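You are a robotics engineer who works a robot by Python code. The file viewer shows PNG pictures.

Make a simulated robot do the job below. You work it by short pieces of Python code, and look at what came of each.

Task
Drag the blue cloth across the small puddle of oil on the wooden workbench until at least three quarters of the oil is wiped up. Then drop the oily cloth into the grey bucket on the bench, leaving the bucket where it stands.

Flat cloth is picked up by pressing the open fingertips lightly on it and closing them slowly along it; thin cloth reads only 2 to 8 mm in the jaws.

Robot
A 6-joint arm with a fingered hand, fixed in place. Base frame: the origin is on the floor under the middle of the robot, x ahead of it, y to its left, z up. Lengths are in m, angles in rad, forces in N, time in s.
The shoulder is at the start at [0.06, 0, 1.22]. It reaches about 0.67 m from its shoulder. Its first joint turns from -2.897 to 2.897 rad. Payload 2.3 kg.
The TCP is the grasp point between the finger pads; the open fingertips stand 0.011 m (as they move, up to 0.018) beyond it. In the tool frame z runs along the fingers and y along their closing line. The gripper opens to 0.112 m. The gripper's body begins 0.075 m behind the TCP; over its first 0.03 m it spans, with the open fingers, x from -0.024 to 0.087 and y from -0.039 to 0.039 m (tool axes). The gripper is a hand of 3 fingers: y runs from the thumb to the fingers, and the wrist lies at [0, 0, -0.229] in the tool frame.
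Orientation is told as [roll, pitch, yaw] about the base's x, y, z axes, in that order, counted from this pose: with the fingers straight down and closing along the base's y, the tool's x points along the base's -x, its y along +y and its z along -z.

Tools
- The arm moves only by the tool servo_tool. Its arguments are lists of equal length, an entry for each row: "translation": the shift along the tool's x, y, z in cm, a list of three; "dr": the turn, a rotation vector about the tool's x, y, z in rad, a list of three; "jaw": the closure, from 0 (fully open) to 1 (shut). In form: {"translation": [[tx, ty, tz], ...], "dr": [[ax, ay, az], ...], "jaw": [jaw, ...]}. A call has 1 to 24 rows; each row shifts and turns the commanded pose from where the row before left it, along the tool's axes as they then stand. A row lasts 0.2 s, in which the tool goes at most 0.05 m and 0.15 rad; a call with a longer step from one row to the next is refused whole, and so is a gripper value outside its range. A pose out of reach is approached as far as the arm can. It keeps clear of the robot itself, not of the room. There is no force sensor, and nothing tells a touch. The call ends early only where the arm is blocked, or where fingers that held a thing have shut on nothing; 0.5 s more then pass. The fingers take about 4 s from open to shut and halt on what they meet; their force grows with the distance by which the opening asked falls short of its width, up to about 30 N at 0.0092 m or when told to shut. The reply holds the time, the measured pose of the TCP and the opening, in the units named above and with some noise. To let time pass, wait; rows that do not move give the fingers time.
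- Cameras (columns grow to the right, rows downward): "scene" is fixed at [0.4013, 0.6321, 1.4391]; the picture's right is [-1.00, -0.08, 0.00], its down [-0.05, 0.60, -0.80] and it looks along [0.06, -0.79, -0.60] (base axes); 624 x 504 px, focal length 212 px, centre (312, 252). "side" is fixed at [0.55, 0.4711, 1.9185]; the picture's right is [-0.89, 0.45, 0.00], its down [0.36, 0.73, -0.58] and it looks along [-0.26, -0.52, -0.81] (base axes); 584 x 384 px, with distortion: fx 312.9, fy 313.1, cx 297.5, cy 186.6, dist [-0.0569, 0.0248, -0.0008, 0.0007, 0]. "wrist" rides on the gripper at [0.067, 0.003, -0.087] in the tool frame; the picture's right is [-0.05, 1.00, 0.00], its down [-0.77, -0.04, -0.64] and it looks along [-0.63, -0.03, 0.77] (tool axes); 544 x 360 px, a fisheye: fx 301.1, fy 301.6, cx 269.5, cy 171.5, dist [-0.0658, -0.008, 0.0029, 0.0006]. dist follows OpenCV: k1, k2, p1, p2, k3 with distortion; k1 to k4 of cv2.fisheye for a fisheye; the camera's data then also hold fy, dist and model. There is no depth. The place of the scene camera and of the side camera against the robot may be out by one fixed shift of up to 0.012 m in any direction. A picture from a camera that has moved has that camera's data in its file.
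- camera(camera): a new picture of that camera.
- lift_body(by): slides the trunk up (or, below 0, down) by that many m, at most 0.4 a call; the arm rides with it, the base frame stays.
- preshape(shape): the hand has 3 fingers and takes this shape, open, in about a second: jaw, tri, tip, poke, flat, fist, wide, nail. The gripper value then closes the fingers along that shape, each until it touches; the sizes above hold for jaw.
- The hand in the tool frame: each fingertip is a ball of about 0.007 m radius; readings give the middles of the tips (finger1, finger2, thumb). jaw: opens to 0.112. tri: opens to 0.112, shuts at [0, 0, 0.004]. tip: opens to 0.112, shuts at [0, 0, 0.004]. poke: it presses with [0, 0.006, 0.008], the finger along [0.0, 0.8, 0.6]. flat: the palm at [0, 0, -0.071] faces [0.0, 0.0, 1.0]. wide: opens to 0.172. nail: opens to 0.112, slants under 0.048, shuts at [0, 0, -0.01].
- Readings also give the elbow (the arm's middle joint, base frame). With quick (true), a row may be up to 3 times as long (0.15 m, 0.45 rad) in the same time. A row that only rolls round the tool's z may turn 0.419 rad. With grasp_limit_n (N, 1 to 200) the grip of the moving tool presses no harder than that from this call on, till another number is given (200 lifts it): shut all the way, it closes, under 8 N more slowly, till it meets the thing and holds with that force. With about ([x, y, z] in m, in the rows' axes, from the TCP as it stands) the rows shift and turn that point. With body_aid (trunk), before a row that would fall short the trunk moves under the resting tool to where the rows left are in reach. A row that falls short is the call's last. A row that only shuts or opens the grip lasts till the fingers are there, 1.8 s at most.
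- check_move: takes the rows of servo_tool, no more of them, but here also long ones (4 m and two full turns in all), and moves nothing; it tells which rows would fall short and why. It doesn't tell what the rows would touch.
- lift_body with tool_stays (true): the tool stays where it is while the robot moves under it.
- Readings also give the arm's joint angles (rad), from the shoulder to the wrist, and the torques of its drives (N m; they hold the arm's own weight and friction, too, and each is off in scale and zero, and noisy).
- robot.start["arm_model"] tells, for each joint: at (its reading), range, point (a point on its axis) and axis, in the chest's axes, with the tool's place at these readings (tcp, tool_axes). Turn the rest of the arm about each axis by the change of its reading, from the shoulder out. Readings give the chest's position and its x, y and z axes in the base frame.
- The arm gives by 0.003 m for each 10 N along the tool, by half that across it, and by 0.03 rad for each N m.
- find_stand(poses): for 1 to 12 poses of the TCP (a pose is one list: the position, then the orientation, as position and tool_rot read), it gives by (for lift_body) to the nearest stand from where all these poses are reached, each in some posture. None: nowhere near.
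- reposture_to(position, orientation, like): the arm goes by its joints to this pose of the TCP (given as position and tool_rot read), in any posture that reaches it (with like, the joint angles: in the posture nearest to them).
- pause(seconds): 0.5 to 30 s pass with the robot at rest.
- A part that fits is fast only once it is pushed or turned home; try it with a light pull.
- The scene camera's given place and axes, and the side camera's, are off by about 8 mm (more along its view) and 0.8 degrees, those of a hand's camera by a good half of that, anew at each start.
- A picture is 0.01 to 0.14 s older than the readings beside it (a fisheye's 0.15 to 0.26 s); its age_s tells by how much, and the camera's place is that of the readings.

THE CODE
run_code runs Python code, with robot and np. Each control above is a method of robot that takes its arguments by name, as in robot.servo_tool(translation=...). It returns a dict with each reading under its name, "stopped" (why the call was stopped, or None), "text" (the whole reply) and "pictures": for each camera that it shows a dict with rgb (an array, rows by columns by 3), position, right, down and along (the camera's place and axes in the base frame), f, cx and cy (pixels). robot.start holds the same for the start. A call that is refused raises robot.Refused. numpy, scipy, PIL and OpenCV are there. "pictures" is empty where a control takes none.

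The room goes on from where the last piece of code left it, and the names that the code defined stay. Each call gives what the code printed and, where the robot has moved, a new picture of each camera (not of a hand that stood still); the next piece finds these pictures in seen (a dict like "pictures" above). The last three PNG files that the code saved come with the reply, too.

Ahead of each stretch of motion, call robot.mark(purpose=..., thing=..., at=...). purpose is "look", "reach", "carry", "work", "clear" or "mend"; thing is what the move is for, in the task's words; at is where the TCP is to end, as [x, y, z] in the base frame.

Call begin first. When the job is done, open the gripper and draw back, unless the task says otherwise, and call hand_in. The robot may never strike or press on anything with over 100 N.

Request:
begin()

```text
The code runs in /workdir/runs/start0.
time: 0.0
position: [0.1972, 0.1328, 1.3453]
tool_rot: [0.002, -0.001, -0.002]
opening: 0.1119
shape: jaw
fingertips: [[0.0105, 0.0623, 0.005], [-0.0098, 0.0621, 0.0045], [0.0008, -0.063, 0.0045]]
joint angles: [-0.75, -0.063, 0.0, 1.157, -1.237, 2.801, -2.058]
joint torques: [0.02, -2.13, 0.13, -2.48, 0.03, -0.02, -0.02]
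elbow: [0.0739, 0.0114, 1.4505]
trunk travel left (down, up): [-0.575, 0.015]
chest position: [-0.0007, 0.0023, 1.2191]
chest axes: [[1.0, -0.0004, 0.0009], [0.0004, 1.0, -0.0015], [-0.0009, 0.0015, 1.0]]
at 0 s; pictures: scene, wrist, side
```

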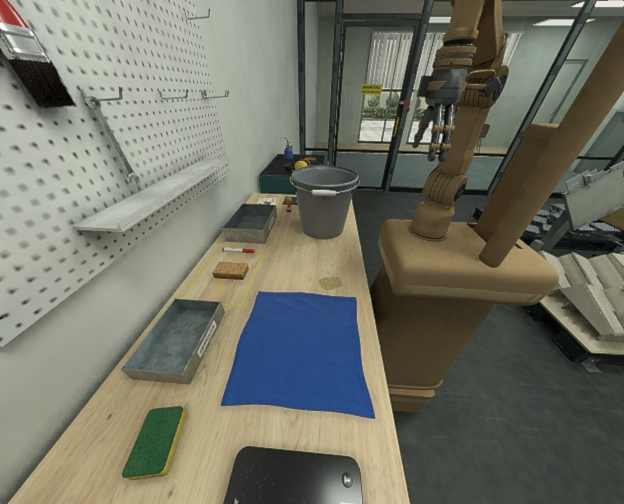

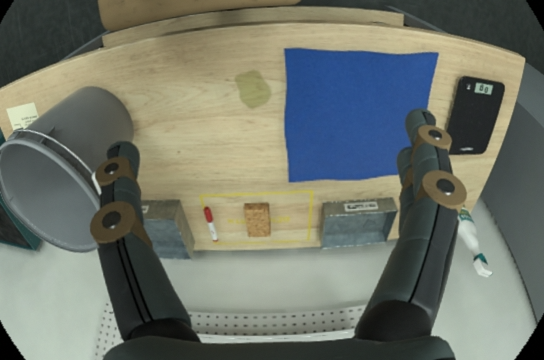

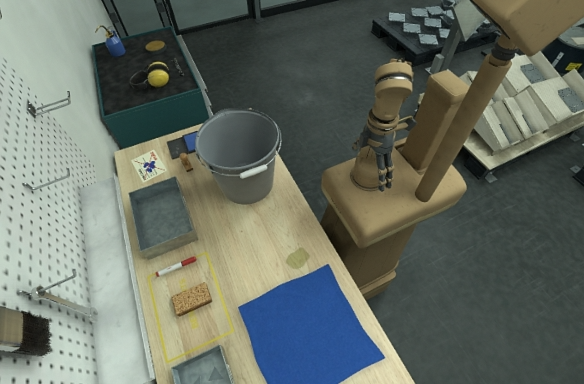

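```python
import cv2, json
from PIL import Image
S=robot.start
for k,v in S.items():
    if k!='pictures': print(k, v)
for n,p in S['pictures'].items():
    print(n,{k:(v if k!='rgb' else v.shape) for k,v in p.items()})
    Image.fromarray(p['rgb']).resize((p['rgb'].shape[1]*3,p['rgb'].shape[0]*3),Image.LANCZOS).save(f'{n}0.png')
```

```text
stopped None
text time: 0.0
position: [0.1972, 0.1328, 1.3453]
tool_rot: [0.002, -0.001, -0.002]
opening: 0.1119
shape: jaw
fingertips: [[0.0105, 0.0623, 0.005], [-0.0098, 0.0621, 0.0045], [0.0008, -0.063, 0.0045]]
joint angles: [-0.75, -0.063, 0.0, 1.157, -1.237, 2.801, -2.058]
joint torques: [0.02, -2.13, 0.13, -2.48, 0.03, -0.02, -0.02]
elbow: [0.0739, 0.0114, 1.4505]
trunk travel left (down, up): [-0.575, 0.015]
chest position: [-0.0007, 0.0023, 1.2191]
chest axes: [[1.0, -0.0004, 0.0009], [0.0004, 1.0, -0.0015], [-0.0009, 0.0015, 1.0]]
time 0.0
position [0.1972, 0.1328, 1.3453]
tool_rot [0.002, -0.001, -0.002]
opening 0.1119
shape jaw
fingertips [[0.0105, 0.0623, 0.005], [-0.0098, 0.0621, 0.0045], [0.0008, -0.063, 0.0045]]
joint angles [-0.75, -0.063, 0.0, 1.157, -1.237, 2.801, -2.058]
joint torques [0.02, -2.13, 0.13, -2.48, 0.03, -0.02, -0.02]
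elbow [0.0739, 0.0114, 1.4505]
trunk travel left (down, up) [-0.575, 0.015]
chest position [-0.0007, 0.0023, 1.2191]
chest axes [[1.0, -0.0004, 0.0009], [0.0004, 1.0, -0.0015], [-0.0009, 0.0015, 1.0]]
arm_model {'at': [-0.75067, -0.06318, 0.0, 1.15698, -1.23831, 2.80195, -2.05827], 'range': [[-2.86234, 2.86234], [-1.46608, 2.05949], [0.0, 0.0], [0.03491, 2.56563], [-2.86234, 2.86234], [-2.86234, 2.86234], [-3.00197, 3.00197]], 'point': [[0.061, -0.0016, -0.1412], [0.0611, -0.0018, 0.0], [0.058, -0.0048, 0.0685], [0.0727, 0.0085, 0.2303], [0.1066, 0.0399, 0.288], [0.1999, 0.1269, 0.354], [0.1999, 0.1272, 0.284]], 'axis': [[-0.0009, 0.0015, -1.0], [-0.6821, 0.7313, 0.0017], [0.0, 0.0, 0.0], [-0.6821, 0.7313, 0.0017], [0.6501, 0.6053, 0.4594], [0.4065, 0.7668, -0.4967], [-0.0004, 0.0047, -1.0]], 'slides': [False, False, False, False, False, False, False], 'tcp': [0.1999, 0.1279, 0.1252], 'tool_axes': [[-1.0, 0.0015, 0.0004], [0.0015, 1.0, 0.0047], [-0.0004, 0.0047, -1.0]]}
scene {'position': array([0.4013, 0.6321, 1.4391]), 'right': array([-0.997 , -0.0771,  0.    ]), 'down': array([-0.0465,  0.6022, -0.797 ]), 'along': array([ 0.0614, -0.7946, -0.604 ]), 'f': 212.1, 'cx': 312.0, 'cy': 252.0, 'age_s': 0.039, 'rgb': (504, 624, 3)}
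wrist {'position': array([0.1298, 0.1357, 1.4317]), 'right': array([0.0483, 0.9988, 0.0012]), 'down': array([ 0.7704, -0.038 ,  0.6365]), 'along': array([ 0.6358, -0.0299, -0.7712]), 'f': 301.1, 'cx': 269.5, 'cy': 171.5, 'fy': 301.6, 'dist': array([-0.0658, -0.008 ,  0.0029,  0.0006]), 'model': 'fisheye', 'age_s': 0.228, 'rgb': (360, 544, 3)}
side {'position': array([0.55  , 0.4711, 1.9185]), 'right': array([-0.8944,  0.4473,  0.    ]), 'down': array([ 0.3631,  0.7261, -0.5839]), 'along': array([-0.2612, -0.5223, -0.8118]), 'f': 312.9, 'cx': 297.5, 'cy': 186.6, 'fy': 313.1, 'dist': array([-0.0569,  0.0248, -0.0008,  0.0007,  0.    ]), 'model': 'radial', 'age_s': 0.021, 'rgb': (384, 584, 3)}
at 0 s; pictures: scene0.png, wrist0.png, side0.png
```

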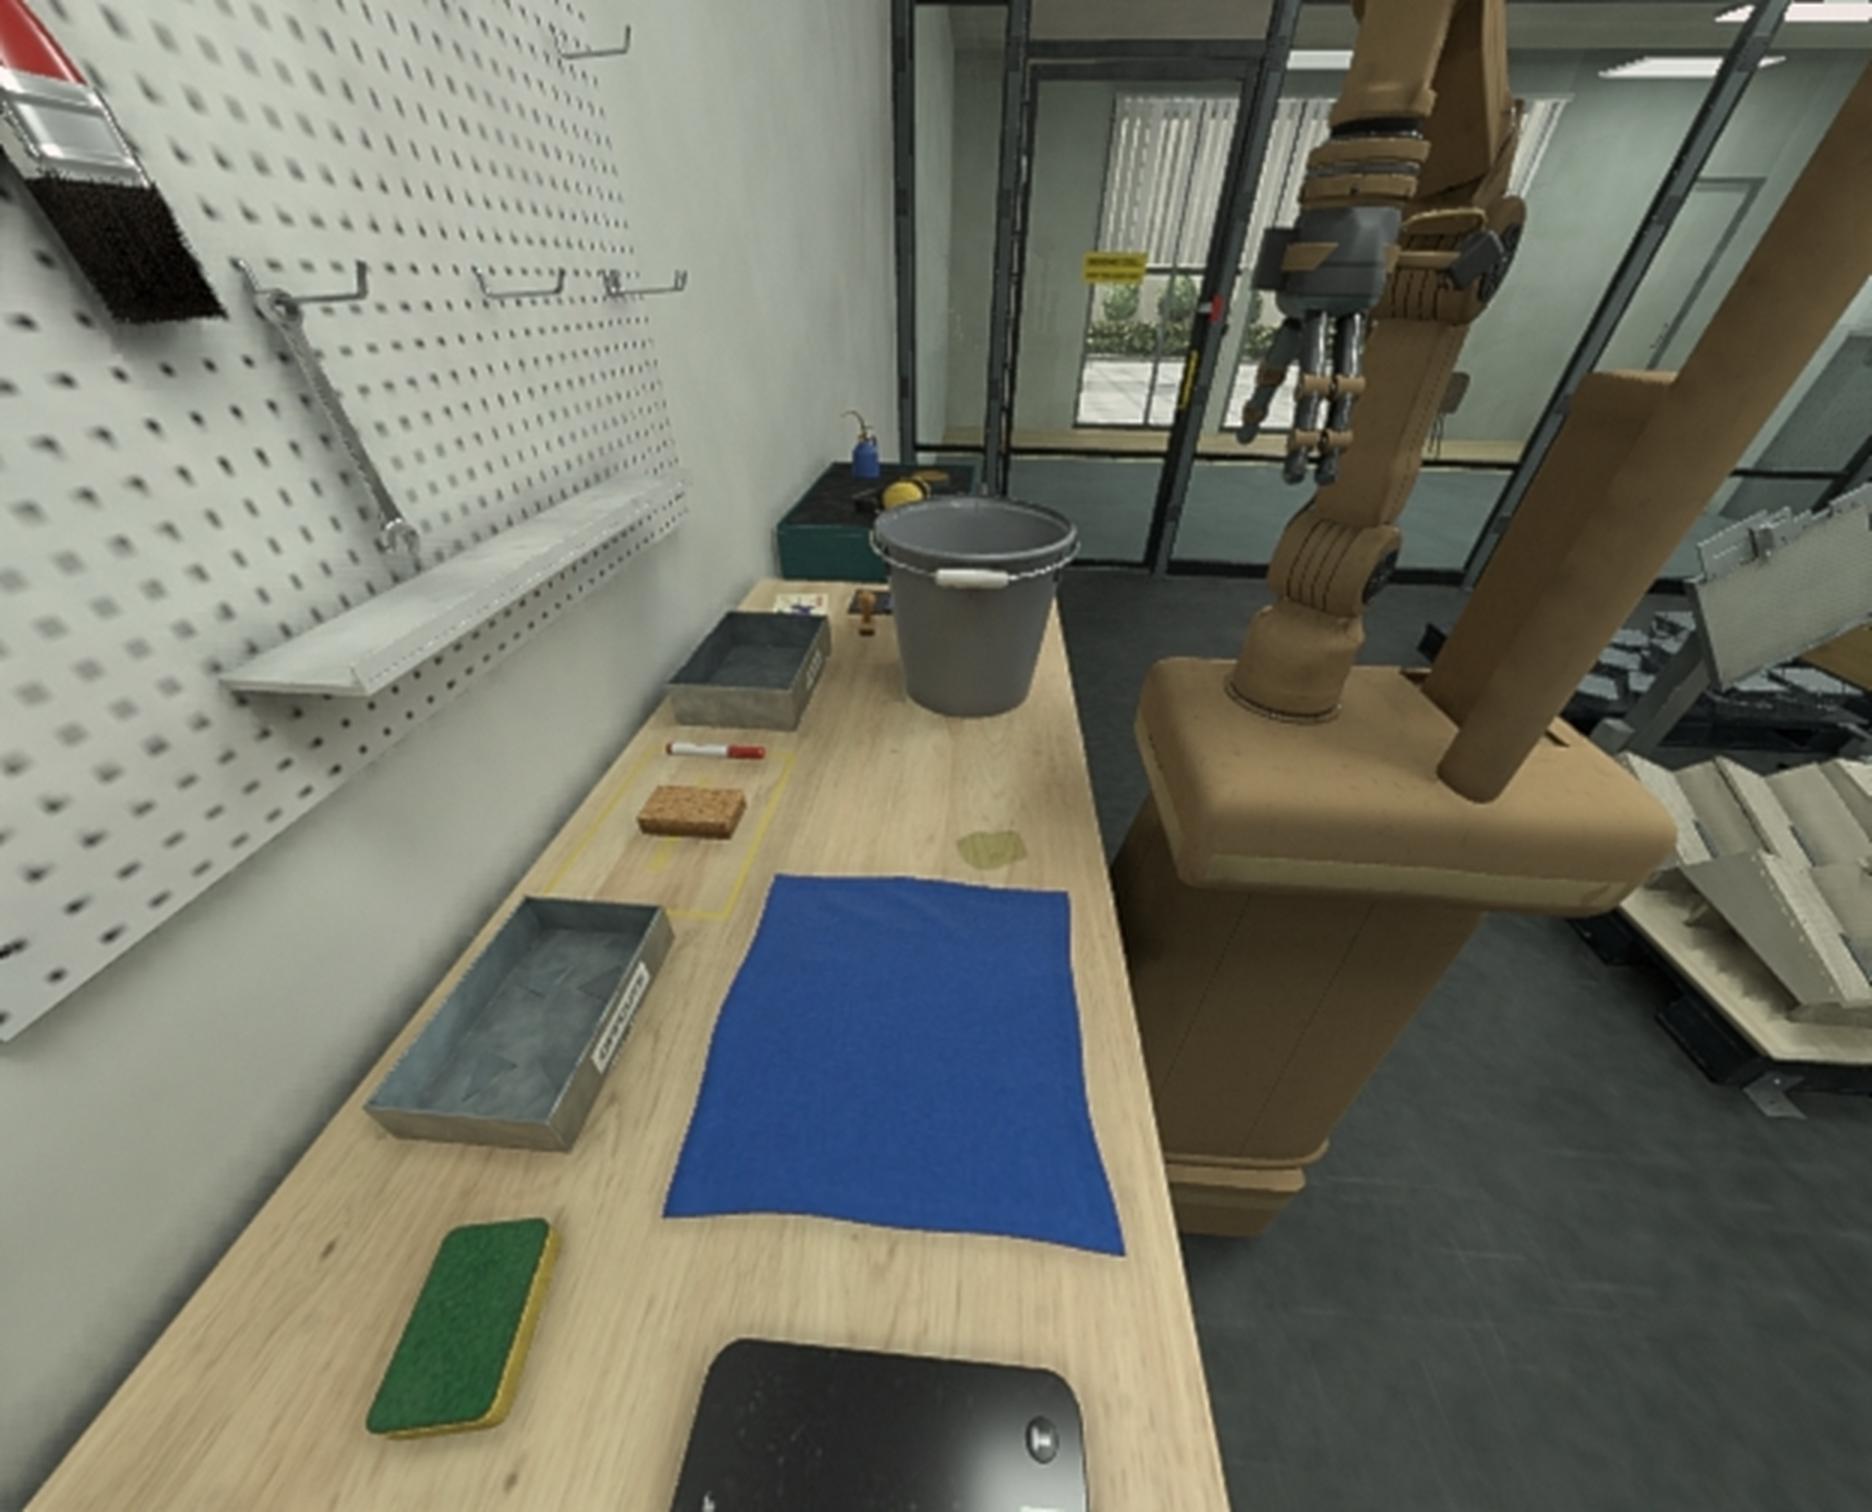

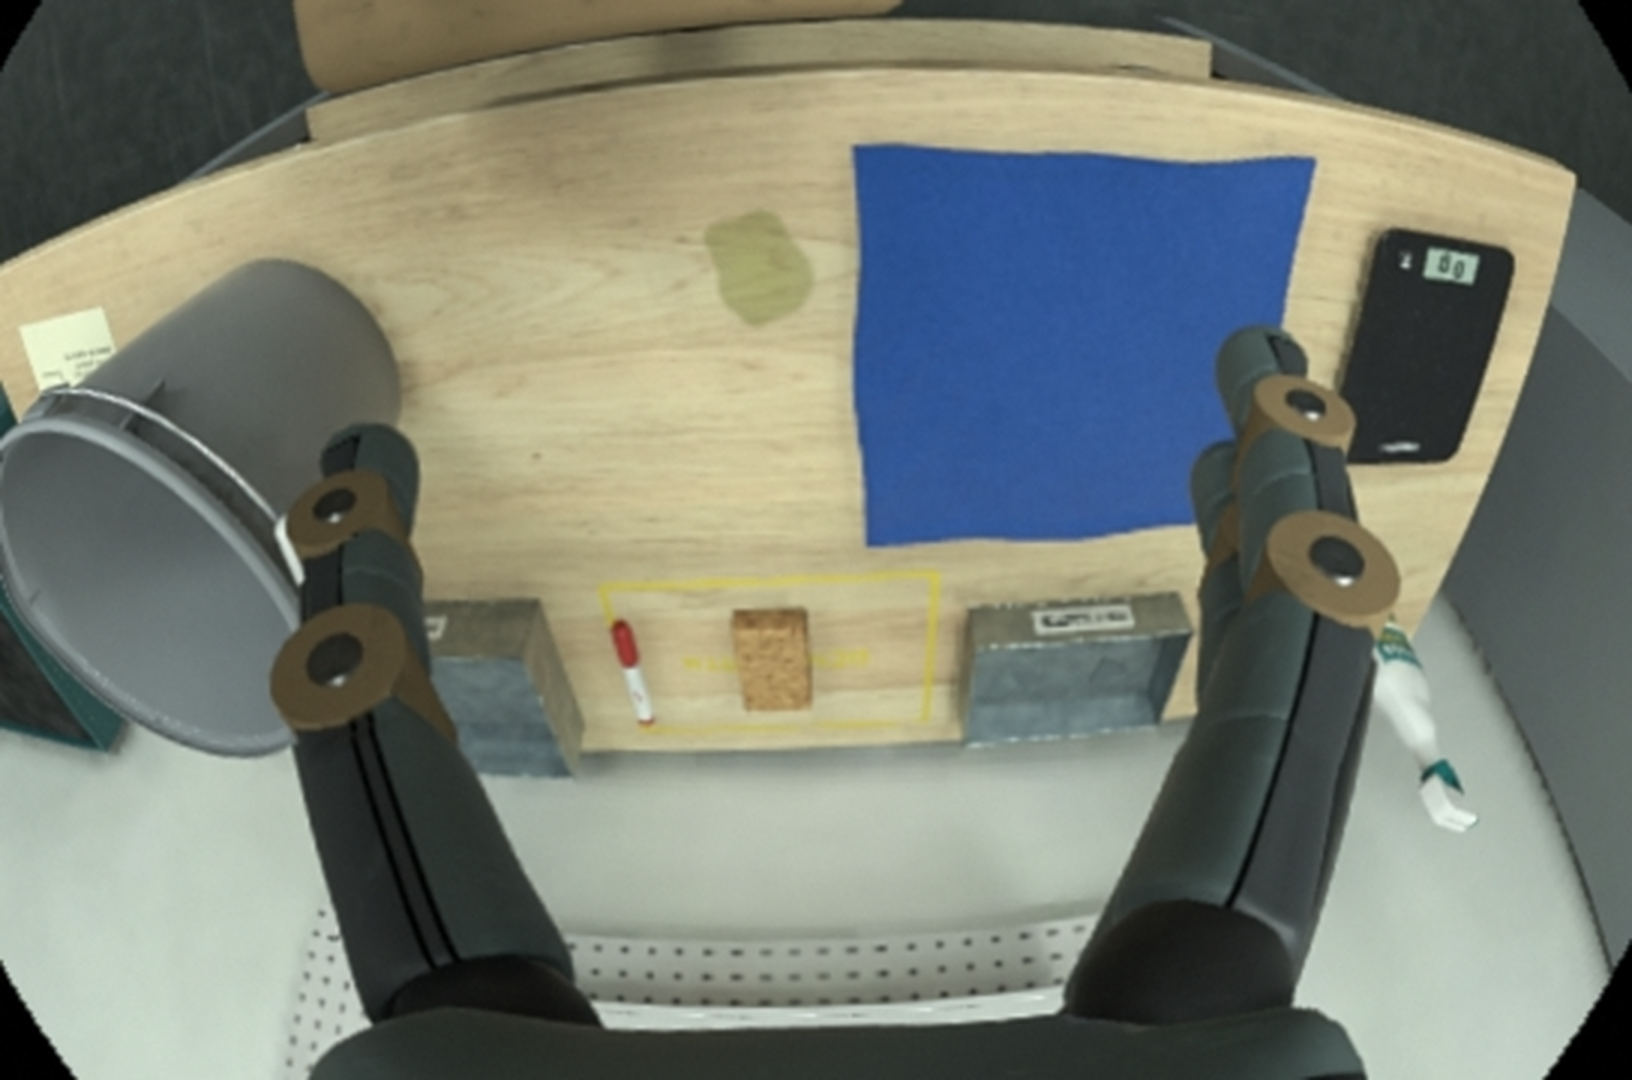

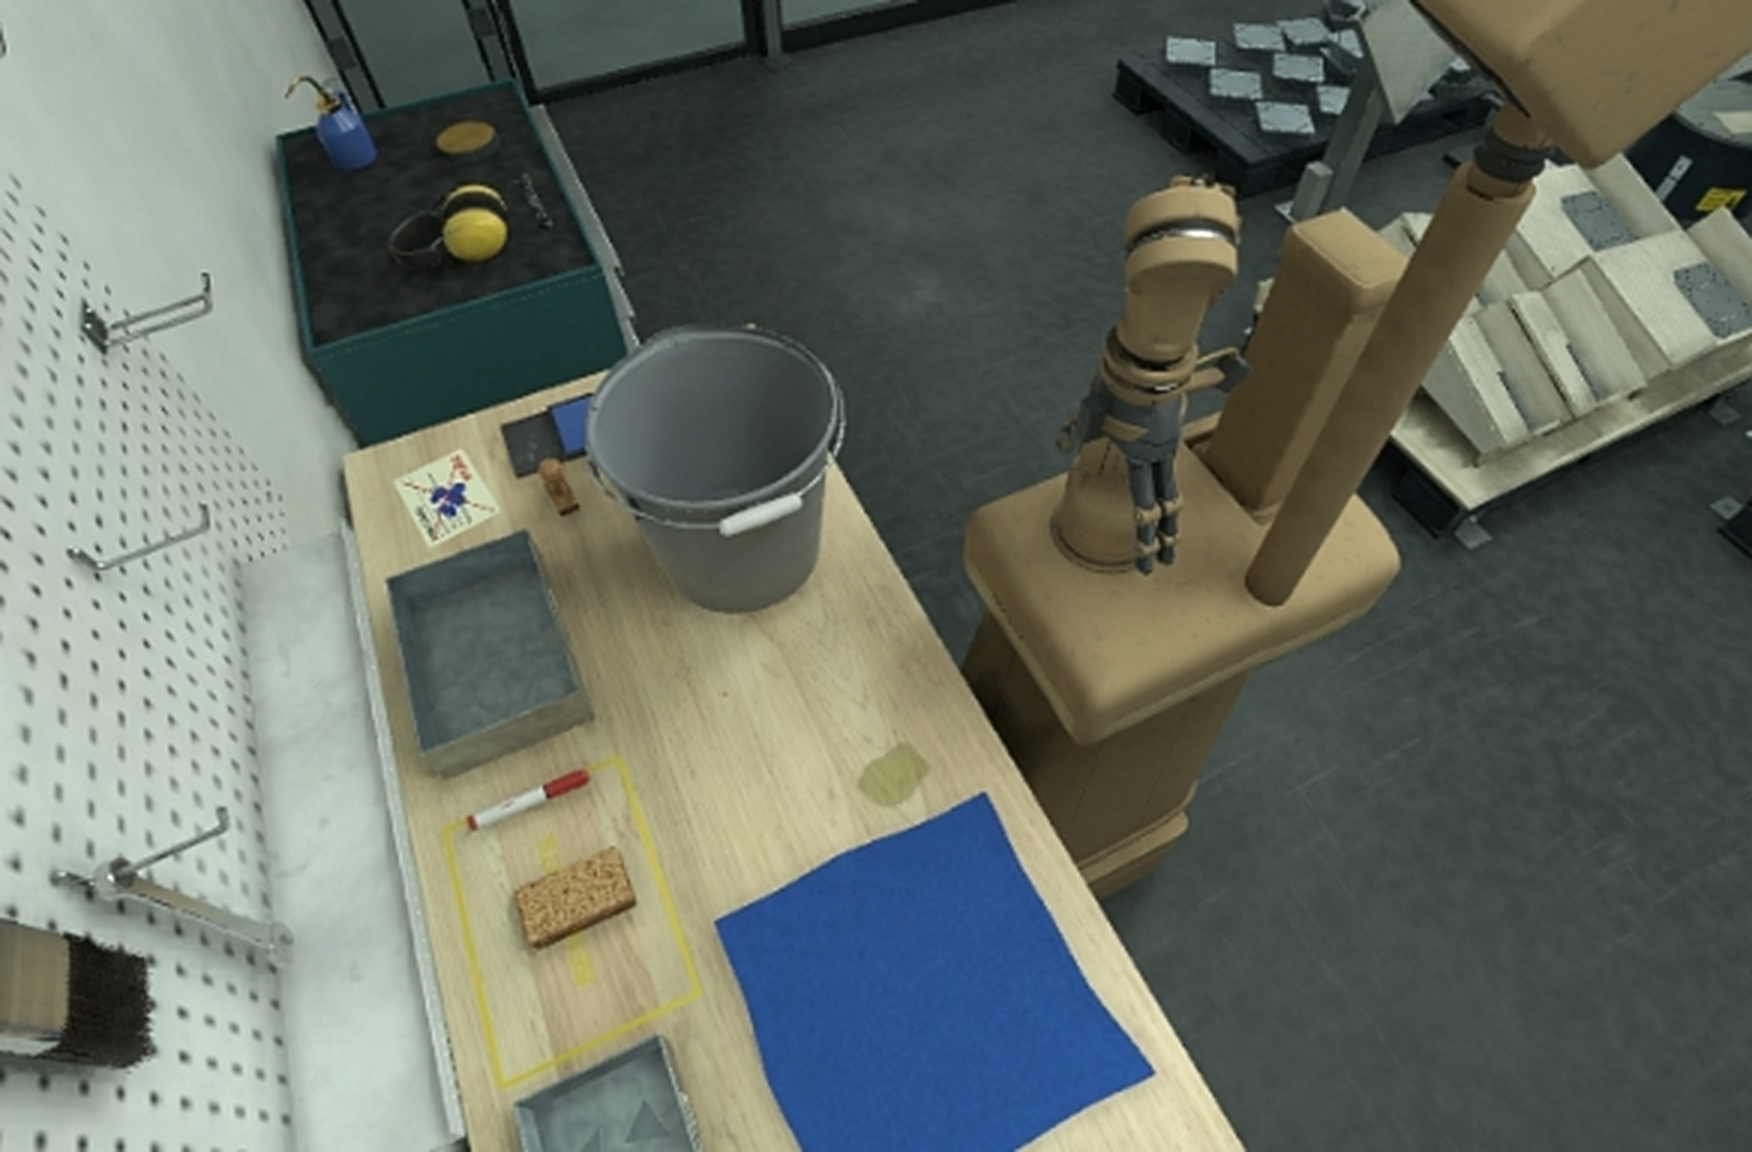

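```python
from scipy.spatial.transform import Rotation as Rot
from scipy.optimize import least_squares
def Rcam(p): 
    M=np.stack([p['right'],p['down'],p['along']],1); u,_,vt=np.linalg.svd(M); return u@vt
def Kof(p): return np.array([[p['f'],0,p['cx']],[0,p.get('fy',p['f']),p['cy']],[0,0,1.]])
def ray_c(p,uv):
    uv=np.array(uv,float).reshape(-1,1,2); K=Kof(p)
    if p.get('model')=='fisheye': n=cv2.fisheye.undistortPoints(uv,K,np.array(p['dist'],float))
    else: n=cv2.undistortPoints(uv,K,np.array(p.get('dist',np.zeros(5)),float))
    n=n.reshape(-1,2); d=np.c_[n,np.ones(len(n))]; return d/np.linalg.norm(d,axis=1,keepdims=True)
def ray(p,uv): return ray_c(p,uv)@Rcam(p).T
def proj(p,X):
    X=np.array(X,float).reshape(-1,3); c=(X-p['position'])@Rcam(p); K=Kof(p)
    if p.get('model')=='fisheye':
        r=np.hypot(c[:,0],c[:,1]); th=np.arctan2(r,c[:,2]); k=p['dist']
        td=th*(1+k[0]*th**2+k[1]*th**4+k[2]*th**6+k[3]*th**8); s=td/np.maximum(r,1e-9)
        return np.c_[K[0,0]*c[:,0]*s+K[0,2],K[1,1]*c[:,1]*s+K[1,2]]
    return cv2.projectPoints(c,np.zeros(3),np.zeros(3),K,np.array(p.get('dist',np.zeros(5)),float))[0].reshape(-1,2)
def onz(p,uv,z):
    d=ray(p,uv); t=(z-p['position'][2])/d[:,2]; return p['position']+d*t[:,None]
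def tri(obs):
    A=np.zeros((3,3));b=np.zeros(3)
    for p,uv in obs:
        d=ray(p,uv)[0];M=np.eye(3)-np.outer(d,d);A+=M;b+=M@p['position']
    X=np.linalg.solve(A,b)
    return X,[np.round(proj(p,X)[0]-uv,1) for p,uv in obs]
P0=S['pictures']
e=lambda x,y:np.array([x/3,y/3])
pts={'c_near_right':dict(scene=e(1069,893),wrist=e(853,145),side=e(986,792)),
'c_far_right':dict(scene=e(776,875),wrist=e(867,547),side=e(715,921)),
'c_near_left':dict(scene=e(1125,1256),wrist=e(1316,157),side=e(1155,1073)),
'oil':dict(scene=e(992,850),wrist=e(759,266),side=e(894,775)),
'y1':dict(scene=e(725,918),wrist=e(937,574),side=e(699,993)),
'y2':dict(scene=e(796,755),wrist=e(603,588),side=e(619,759)),
'pen':dict(scene=e(667,749),wrist=e(647,724),side=e(469,824)),
}
for k,o in pts.items():
    X,r=tri([(P0[c],uv) for c,uv in o.items()]); print(k,X.round(4),r)
    for a,b in [('scene','wrist'),('side','wrist'),('scene','side')]:
        print('    ',a,b,tri([(P0[a],o[a]),(P0[b],o[b])])[0].round(4))
```

```text
c_near_right [0.2823 0.1559 0.9   ] [array([ 3. , -0.5]), array([0.1, 0.3]), array([-2.3,  1.5])]
     scene wrist [0.2875 0.1544 0.8922]
     side wrist [0.2771 0.1569 0.9126]
     scene side [0.2832 0.1575 0.9026]
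c_far_right [0.607  0.1578 0.902 ] [array([ 3.3, -0.2]), array([-0.7,  1.7]), array([-1.5,  2.5])]
     scene wrist [0.6155 0.1579 0.8944]
     side wrist [0.5987 0.1569 0.9073]
     scene side [0.6074 0.1602 0.9095]
c_near_left [0.2736 0.4795 0.8933] [array([3.6, 0.4]), array([-0.1,  0.5]), array([-1.8,  1. ])]
     scene wrist [0.2767 0.48   0.8895]
     side wrist [0.27   0.4786 0.8972]
     scene side [0.277  0.4809 0.9047]
oil [0.3656 0.0915 0.8949] [array([ 3. , -0.5]), array([-0.7,  1. ]), array([-1.9,  2.1])]
     scene wrist [0.3721 0.0902 0.8862]
     side wrist [0.3584 0.0933 0.9081]
     scene side [0.3666 0.0911 0.8959]
y1 [0.6467 0.216  0.8954] [array([ 3.4, -0.1]), array([-0.7,  1.9]), array([-1.3,  2.5])]
     scene wrist [0.6548 0.2169 0.8884]
     side wrist [0.6389 0.2145 0.899 ]
     scene side [0.6465 0.2186 0.9048]
y2 [ 0.6426 -0.0638  0.9016] [array([ 2.2, -0.1]), array([-0.9,  1.4]), array([-1.3,  2.3])]
     scene wrist [ 0.6507 -0.0657  0.8944]
     side wrist [ 0.6347 -0.0624  0.9074]
     scene side [ 0.6432 -0.0636  0.9049]
pen [ 0.8192 -0.0558  0.9101] [array([ 3.2, -0.5]), array([-0.6,  1.1]), array([-2.1,  3.4])]
     scene wrist [ 0.8347 -0.0594  0.8993]
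     side wrist [ 0.8071 -0.055   0.918 ]
     scene side [ 0.8187 -0.0543  0.9144]
at 0 s; pictures: none, as the robot has not moved
```

```python
def ortho(p,z,x0=0.1,x1=0.95,y0=-0.7,y1=0.75,res=0.001,grid=True):
    xs=np.arange(x1,x0,-res); ys=np.arange(y1,y0,-res)
    X,Y=np.meshgrid(xs,ys,indexing='ij')
    W=np.c_[X.ravel(),Y.ravel(),np.full(X.size,z)]
    uv=proj(p,W).reshape(len(xs),len(ys),2).astype(np.float32)
    im=cv2.remap(p['rgb'],uv[...,0]-0.5,uv[...,1]-0.5,cv2.INTER_CUBIC)
    if grid:
        im=im.copy()
        for x in np.arange(np.ceil(x0*10)/10,x1,0.1):
            r=int(round((x1-x)/res)); cv2.line(im,(0,r),(im.shape[1],r),(255,0,0),1); cv2.putText(im,f'{x:.1f}',(2,r-2),0,0.5,(255,255,0),1)
        for y in np.arange(np.ceil(y0*10)/10,y1,0.1):
            c=int(round((y1-y)/res)); cv2.line(im,(c,0),(c,im.shape[0]),(255,0,0),1); cv2.putText(im,f'{y:.1f}',(c+2,14),0,0.5,(255,255,0),1)
    return im
for n in P0: Image.fromarray(ortho(P0[n],0.90)).save(f'o_{n}.png')
```

```text
at 0 s; pictures: o_scene.png, o_wrist.png, o_side.png
```

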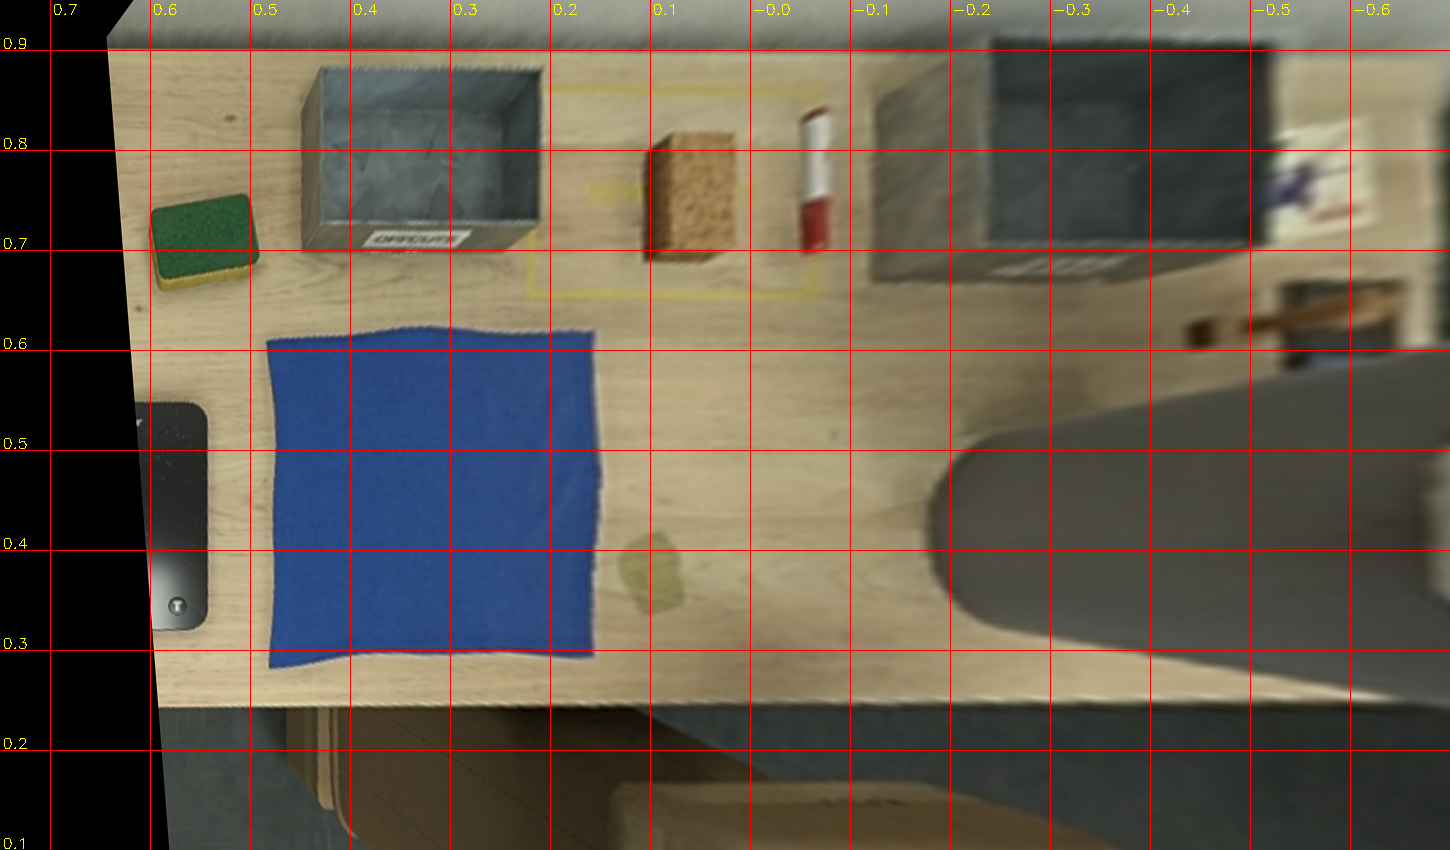

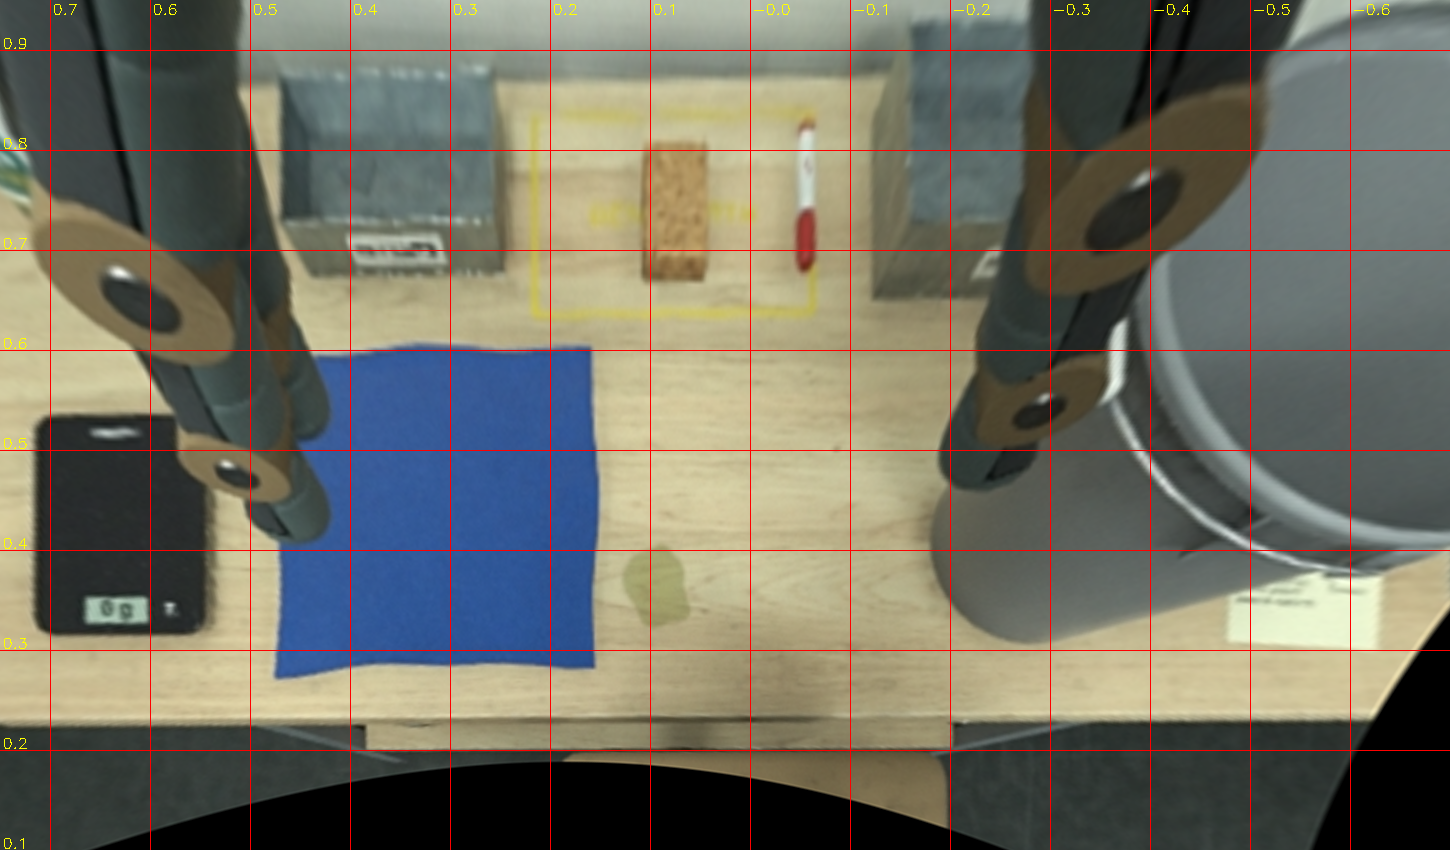

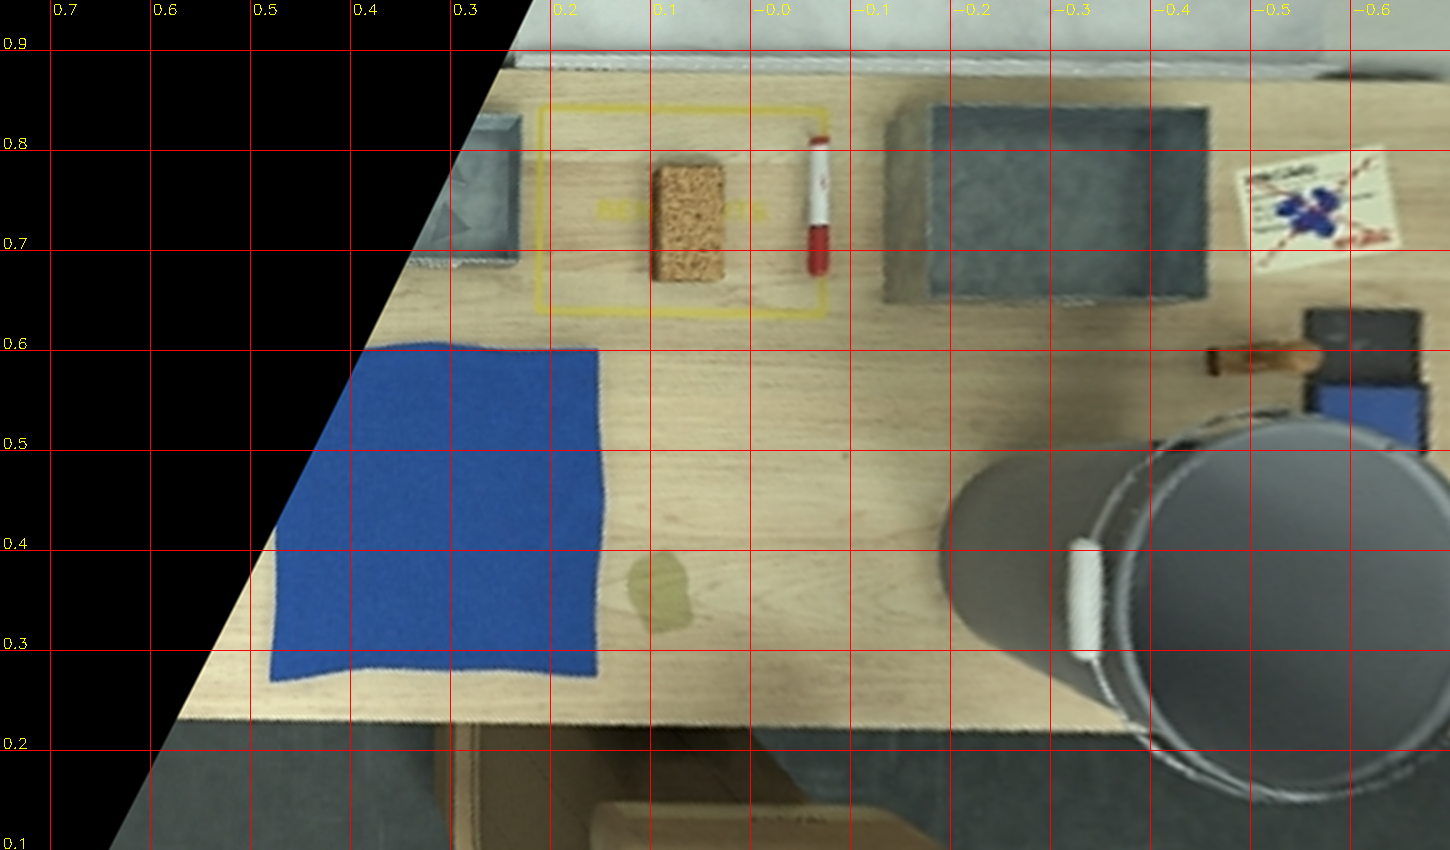

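```python
rim={'side':[e(588,432),e(612,368),e(680,329),e(760,332),e(820,368),e(838,410),e(815,462),e(760,494),e(690,507),e(620,485)],
'scene':[e(873,530),e(910,504),e(975,497),e(1040,506),e(1077,533),e(1040,555),e(975,562),e(905,552)],
'wrist':[e(60,418),e(140,437),e(220,495),e(280,570),e(240,755),e(140,722),e(60,655)]}
def f(q):
    r=[]
    for c,l in rim.items():
        X=onz(P0[c],l,q[2]); r+=list(np.hypot(X[:,0]-q[0],X[:,1]-q[1])-q[3])
    return r
s=least_squares(f,[0.4,-0.28,1.15,0.14]);print('rim',s.x.round(4),np.round(s.fun,3))
print('handle',tri([(P0['scene'],e(972,578)),(P0['side'],e(761,514))]))
print('plat corner',tri([(P0['scene'],e(1195,880)),(P0['side'],e(1085,742))]))
print('shelf',tri([(P0['scene'],e(676,478)),(P0['side'],e(345,520))]))
R0=np.diag([-1.,1,-1])
def Rof(rpy): return Rot.from_euler('xyz',rpy).as_matrix()@R0
def rpyof(R): return Rot.from_matrix(R@R0.T).as_euler('xyz')
Rt=Rof(S['tool_rot'])
tips=np.array(S['position'])+np.array(S['fingertips'])@Rt.T
for c in P0: print(c,(proj(P0[c],tips)*3).round(0))
for pose in [[0.385,0.25,0.91,0,0,0],[0.40,0.26,0.91,0,0,0],[0.41,0.28,0.91,0,0,0],[0.365,-0.02,0.91,0,0,0]]:
    print(pose,robot.find_stand(poses=[pose])['text'])
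```

```text
rim [ 0.4055 -0.2974  1.1518  0.1453] [-0.015 -0.002  0.011  0.007  0.006  0.007  0.002 -0.009 -0.013 -0.017
  0.012  0.006 -0.001 -0.012 -0.012 -0.007  0.002  0.009 -0.011  0.004
  0.012  0.013  0.007  0.005 -0.003]
handle (array([ 0.40655785, -0.14489585,  1.13638397]), [array([ 2.5, -0.8]), array([-2.4,  1.9])])
plat corner (array([0.1623915 , 0.16679719, 0.94226172]), [array([ 2.4, -0.3]), array([-1.8,  0.9])])
shelf (array([ 0.78950038, -0.23060442,  1.23078838]), [array([ 5.3, -1.7]), array([-5.5,  5.7])])
scene [[1336.  474.]
 [1302.  472.]
 [1255.  433.]]
wrist [[1278.  390.]
 [1245.  511.]
 [ 364.  484.]]
side [[1158.  567.]
 [1136.  576.]
 [1059.  460.]]
[0.385, 0.25, 0.91, 0, 0, 0] by: -0.1
[0.4, 0.26, 0.91, 0, 0, 0] by: None
[0.41, 0.28, 0.91, 0, 0, 0] by: None
[0.365, -0.02, 0.91, 0, 0, 0] by: 0.0
at 0 s; pictures: scene, wrist, side
```

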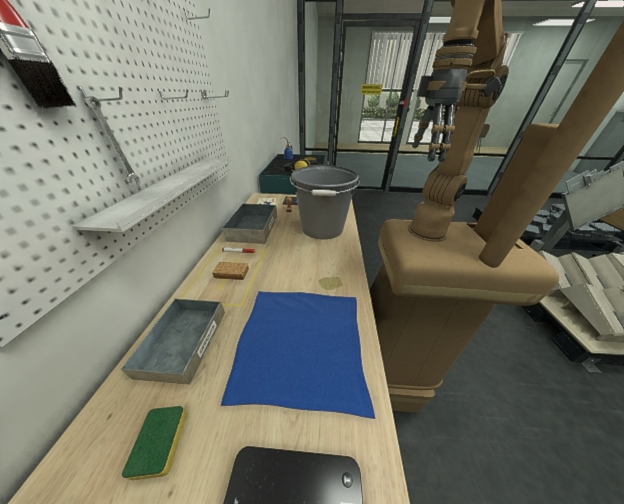

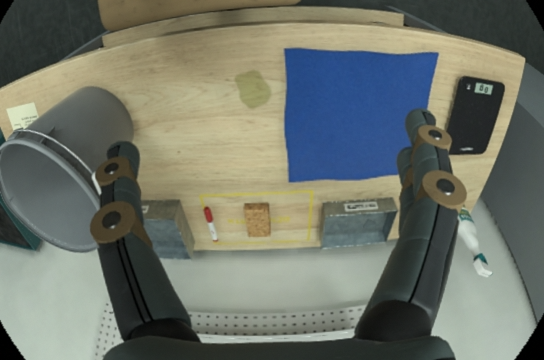

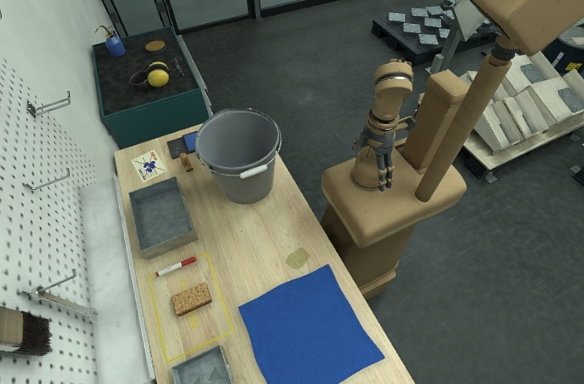

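```python
AM=S['arm_model']; qa=np.array(AM['at']); rng=np.array(AM['range'])
IDX=[0,1,3,4,5,6]
def fk(q,chest=np.array(S['chest position']),CA=np.array(S['chest axes']).T,allp=False):
    R=np.eye(3);t=np.zeros(3);ps=[];ax=[]
    for i in IDX:
        a=np.array(AM['axis'][i]);a=a/np.linalg.norm(a);p=np.array(AM['point'][i])
        ps.append(CA@(R@p+t)+chest);ax.append(CA@R@a)
        Ri=Rot.from_rotvec(a*(q[i]-qa[i])).as_matrix()
        t=R@(p-Ri@p)+t;R=R@Ri
    T=CA@(R@np.array(AM['tcp'])+t)+chest; RR=CA@R@np.array(AM['tool_axes']).T
    return (T,RR,np.array(ps),np.array(ax)) if allp else (T,RR)
def ik(p,R,q0,**kw):
    def f(x):
        q=np.zeros(7);q[IDX]=x;T,RR=fk(q,**kw)
        return np.r_[T-p,0.2*Rot.from_matrix(RR@R.T).as_rotvec(),1e-4*(x-q0[IDX])]
    x0=np.clip(q0[IDX],rng[IDX,0]+1e-4,rng[IDX,1]-1e-4)
    s=least_squares(f,x0,bounds=(rng[IDX,0],rng[IDX,1]));q=np.zeros(7);q[IDX]=s.x
    return q,np.linalg.norm(s.fun[:6])
def rows(p0,R0_,poses):
    tr=[];dr=[];p=np.array(p0,float);R=R0_
    for p1,R1 in poses:
        tr.append((R.T@(np.array(p1)-p)*100).tolist());dr.append(Rot.from_matrix(R.T@R1).as_rotvec().tolist());p=np.array(p1,float);R=R1
    return tr,dr
def line(p0,Ra,p1,Rb,n,ease=False):
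    rv=Rot.from_matrix(Ra.T@Rb).as_rotvec();out=[]
    for i in range(1,n+1):
        s=i/n
        if ease: s=0.5*s+0.5*(3*s*s-2*s**3)
        out.append((np.array(p0)+(np.array(p1)-np.array(p0))*s,Ra@Rot.from_rotvec(rv*s).as_matrix()))
    return out
q0=np.array(S['joint angles']);p0=np.array(S['position'])
print(fk(q0)[0])
for g in [(0.37,0.24),(0.365,0.235),(0.375,0.25)]:
    path=line(p0,Rt,[g[0],g[1],1.05],R0,6)+line([g[0],g[1],1.05],R0,[g[0],g[1],0.91],R0,3)+line([g[0],g[1],0.91],R0,[0.365,-0.03,0.915],R0,4)
    q=q0.copy();print(g)
    for p,R in path:
        q,er=ik(p,R,q);print('  ',p.round(3),q.round(2),round(er,4))
    tr,dr=rows(p0,Rt,path)
    print(robot.check_move(translation=tr,dr=dr,jaw=[0]*len(tr))['text'])
```

```text
[0.19922467 0.1303353  1.34425078]
(0.37, 0.24)
   [0.226 0.151 1.296] [-0.74 -0.03  0.    1.37 -0.81  2.25 -1.64] 0.0
   [0.255 0.169 1.247] [-0.71  0.07  0.    1.5  -0.61  1.91 -1.47] 0.0
   [0.284 0.186 1.198] [-0.69  0.21  0.    1.55 -0.5   1.65 -1.37] 0.0
   [0.312 0.204 1.148] [-0.68  0.39  0.    1.52 -0.42  1.46 -1.31] 0.0
   [0.341 0.222 1.099] [-0.67  0.6   0.    1.41 -0.37  1.33 -1.28] 0.0
   [0.37 0.24 1.05] [-0.66  0.84  0.    1.21 -0.36  1.28 -1.27] 0.0
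   [0.37  0.24  1.003] [-0.66  0.94  0.    1.26 -0.3   1.11 -1.21] 0.0
   [0.37  0.24  0.957] [-0.66  1.06  0.    1.24 -0.26  0.98 -1.17] 0.0
   [0.37 0.24 0.91] [-0.66  1.21  0.    1.18 -0.23  0.88 -1.14] 0.0
   [0.369 0.172 0.911] [-0.51  1.07  0.    1.51 -0.17  0.65 -1.23] 0.0
   [0.368 0.105 0.913] [-0.33  0.99  0.    1.72 -0.13  0.51 -1.37] 0.0
   [0.366 0.037 0.914] [-0.12  0.95  0.    1.82 -0.11  0.43 -1.56] 0.0
   [ 0.365 -0.03   0.915] [ 0.1   0.94  0.    1.84 -0.11  0.42 -1.78] 0.0
every row is in reach
fingertips at the last pose, as now bent (base frame): [[0.356, 0.03, 0.91], [0.376, 0.03, 0.91], [0.366, -0.095, 0.91]]
(0.365, 0.235)
   [0.225 0.15  1.296] [-0.74 -0.03  0.    1.38 -0.81  2.25 -1.64] 0.0
   [0.253 0.167 1.247] [-0.71  0.06  0.    1.52 -0.61  1.91 -1.47] 0.0
   [0.281 0.184 1.198] [-0.69  0.19  0.    1.57 -0.49  1.64 -1.37] 0.0
   [0.309 0.201 1.148] [-0.68  0.37  0.    1.55 -0.41  1.44 -1.31] 0.0
   [0.337 0.218 1.099] [-0.67  0.57  0.    1.46 -0.37  1.31 -1.27] 0.0
   [0.365 0.235 1.05 ] [-0.66  0.8   0.    1.28 -0.34  1.24 -1.26] 0.0
   [0.365 0.235 1.003] [-0.66  0.9   0.    1.32 -0.29  1.07 -1.2 ] 0.0
   [0.365 0.235 0.957] [-0.66  1.03  0.    1.31 -0.25  0.93 -1.16] 0.0
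   [0.365 0.235 0.91 ] [-0.66  1.18  0.    1.25 -0.22  0.83 -1.13] 0.0
   [0.365 0.169 0.911] [-0.51  1.05  0.    1.55 -0.16  0.62 -1.23] 0.0
   [0.365 0.102 0.913] [-0.32  0.98  0.    1.74 -0.12  0.49 -1.37] 0.0
   [0.365 0.036 0.914] [-0.12  0.94  0.    1.83 -0.11  0.42 -1.56] 0.0
   [ 0.365 -0.03   0.915] [ 0.1   0.94  0.    1.84 -0.11  0.42 -1.78] 0.0
every row is in reach
fingertips at the last pose, as now bent (base frame): [[0.356, 0.03, 0.91], [0.376, 0.03, 0.91], [0.366, -0.095, 0.91]]
(0.375, 0.25)
   [0.227 0.152 1.296] [-0.74 -0.02  0.    1.37 -0.81  2.25 -1.64] 0.0
   [0.256 0.172 1.247] [-0.72  0.08  0.    1.48 -0.62  1.91 -1.47] 0.0
   [0.286 0.191 1.198] [-0.7   0.23  0.    1.52 -0.5   1.66 -1.37] 0.0
   [0.316 0.211 1.148] [-0.69  0.42  0.    1.47 -0.43  1.48 -1.31] 0.0
   [0.345 0.23  1.099] [-0.68  0.64  0.    1.34 -0.39  1.37 -1.28] 0.0
   [0.375 0.25  1.05 ] [-0.67  0.89  0.    1.11 -0.38  1.35 -1.28] 0.0
   [0.375 0.25  1.003] [-0.67  0.99  0.    1.15 -0.32  1.18 -1.22] 0.0
   [0.375 0.25  0.957] [-0.67  1.11  0.    1.14 -0.28  1.04 -1.18] 0.0
   [0.375 0.25  0.91 ] [-0.67  1.26  0.    1.07 -0.25  0.95 -1.15] 0.0
   [0.372 0.18  0.911] [-0.52  1.09  0.    1.46 -0.18  0.69 -1.23] 0.0
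   [0.37  0.11  0.913] [-0.34  1.    0.    1.69 -0.13  0.53 -1.36] 0.0
   [0.368 0.04  0.914] [-0.13  0.95  0.    1.81 -0.11  0.44 -1.55] 0.0
   [ 0.365 -0.03   0.915] [ 0.1   0.94  0.    1.84 -0.11  0.42 -1.78] 0.0
every row is in reach
fingertips at the last pose, as now bent (base frame): [[0.356, 0.03, 0.909], [0.376, 0.03, 0.909], [0.366, -0.095, 0.91]]
at 0 s; pictures: scene, wrist, side
```

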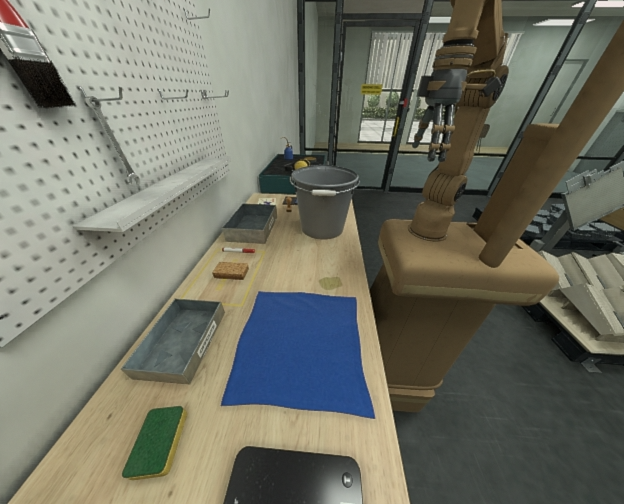

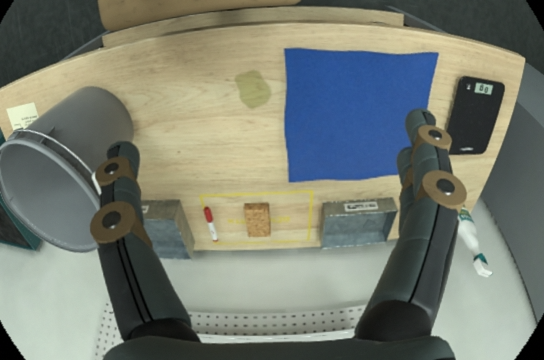

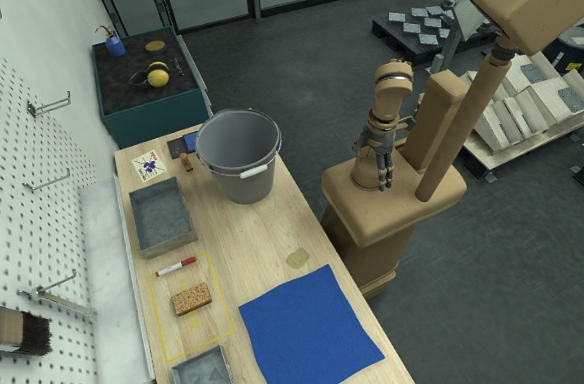

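```python
cmd=dict(p=p0.copy(),R=Rt.copy(),jaw=0.0)
LOG=[]
def show(r):
    print('t',r['time'],'pos',r['position'],'rot',r['tool_rot'],'open',r['opening'],'stopped',r['stopped'])
    print('  tips',r['fingertips'],'\n  q',r['joint angles'],'\n  tau',r['joint torques'],'chest',r['chest position'])
def go(poses,jaw=None,**kw):
    tr,dr=rows(cmd['p'],cmd['R'],poses)
    if jaw is None: jaw=cmd['jaw']
    if np.isscalar(jaw): jaw=[float(jaw)]*len(tr)
    r=robot.servo_tool(translation=tr,dr=dr,jaw=[float(j) for j in jaw],**kw)
    cmd.update(p=np.array(poses[-1][0],float),R=poses[-1][1],jaw=jaw[-1])
    LOG.append((dict(cmd),r)); print('cmd',cmd['p'].round(4)); show(r)
    if r['stopped']: print(r['text'])
    return r
def chk(poses):
    tr,dr=rows(cmd['p'],cmd['R'],poses)
    t=robot.check_move(translation=tr,dr=dr,jaw=[cmd['jaw']]*len(tr))['text'];print(t);return t
G=np.array([0.378,0.255])
path=line(cmd['p'],cmd['R'],[*G,1.03],R0,13,ease=True)
t=chk(path+line([*G,1.03],R0,[*G,0.90],R0,3))
if t.startswith('every row'):
    robot.mark(purpose='reach',thing='blue cloth',at=[*G,1.03])
    r1=go(path,jaw=np.linspace(0.04,0.2,len(path)))
    print(r1['pictures'].keys())
```

```text
every row is in reach
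fingertips at the last pose, as now bent (base frame): [[0.369, 0.315, 0.895], [0.389, 0.315, 0.895], [0.379, 0.19, 0.896]]
cmd [0.378 0.255 1.03 ]
t 3.9 pos [0.3812, 0.2545, 1.0296] rot [0.002, -0.001, -0.002] open 0.0873 stopped None
  tips [[0.0109, 0.0506, 0.0036], [-0.0103, 0.0515, 0.0038], [-0.0004, -0.0518, 0.0026]] 
  q [-0.665, 0.963, 0.0, 1.073, -0.361, 1.299, -1.269] 
  tau [0.21, -7.56, 0.17, -2.71, 0.08, -0.08, 0.02] chest [-0.0006, 0.0022, 1.2204]
dict_keys([])
at 4 s; pictures: scene, wrist, side
```

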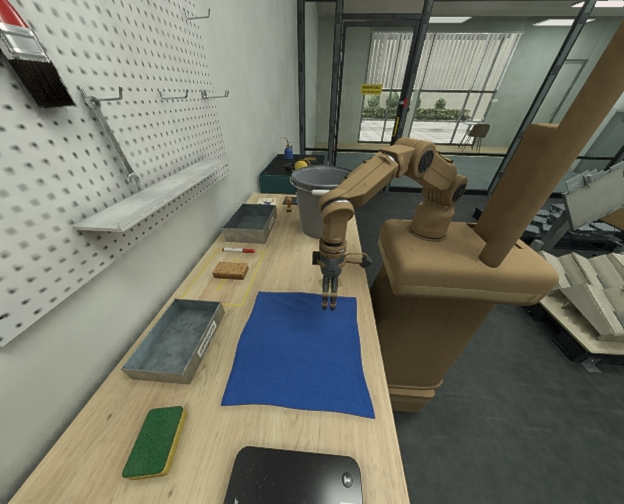

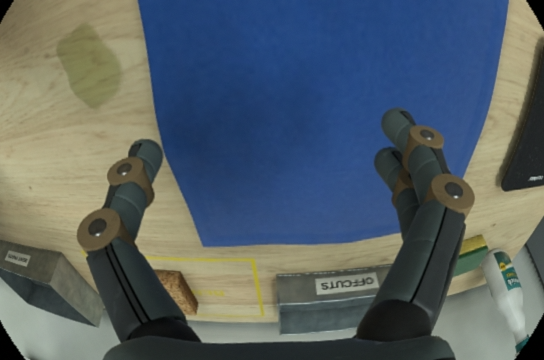

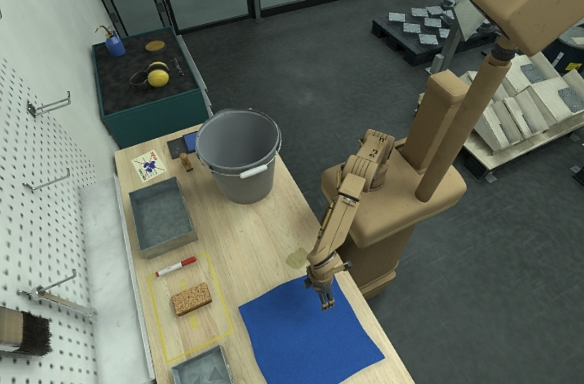

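```python
P1={k:dict(v) for k,v in seen.items()}
print({k:v for k,v in P1['wrist'].items() if k!='rgb'})
kw=dict(x0=0.25,x1=0.75,y0=-0.1,y1=0.6,res=0.0007)
a=ortho(P0['wrist'],0.9,**kw);b=ortho(P1['wrist'],0.9,**kw)
Image.fromarray(np.vstack([a,b])).save('o.png')
Image.fromarray(P1['wrist']['rgb']).resize((544*3,360*3),Image.LANCZOS).save('w1.png')
```

```text
{'position': array([0.3132, 0.2571, 1.115 ]), 'right': array([ 4.790e-02,  9.988e-01, -6.000e-04]), 'down': array([ 0.7698, -0.0366,  0.6372]), 'along': array([ 0.6365, -0.0309, -0.7706]), 'f': 301.1, 'cx': 269.5, 'cy': 171.5, 'fy': 301.6, 'dist': array([-0.0658, -0.008 ,  0.0029,  0.0006]), 'model': 'fisheye', 'age_s': 0.224}
at 4 s; pictures: o.png, w1.png
```

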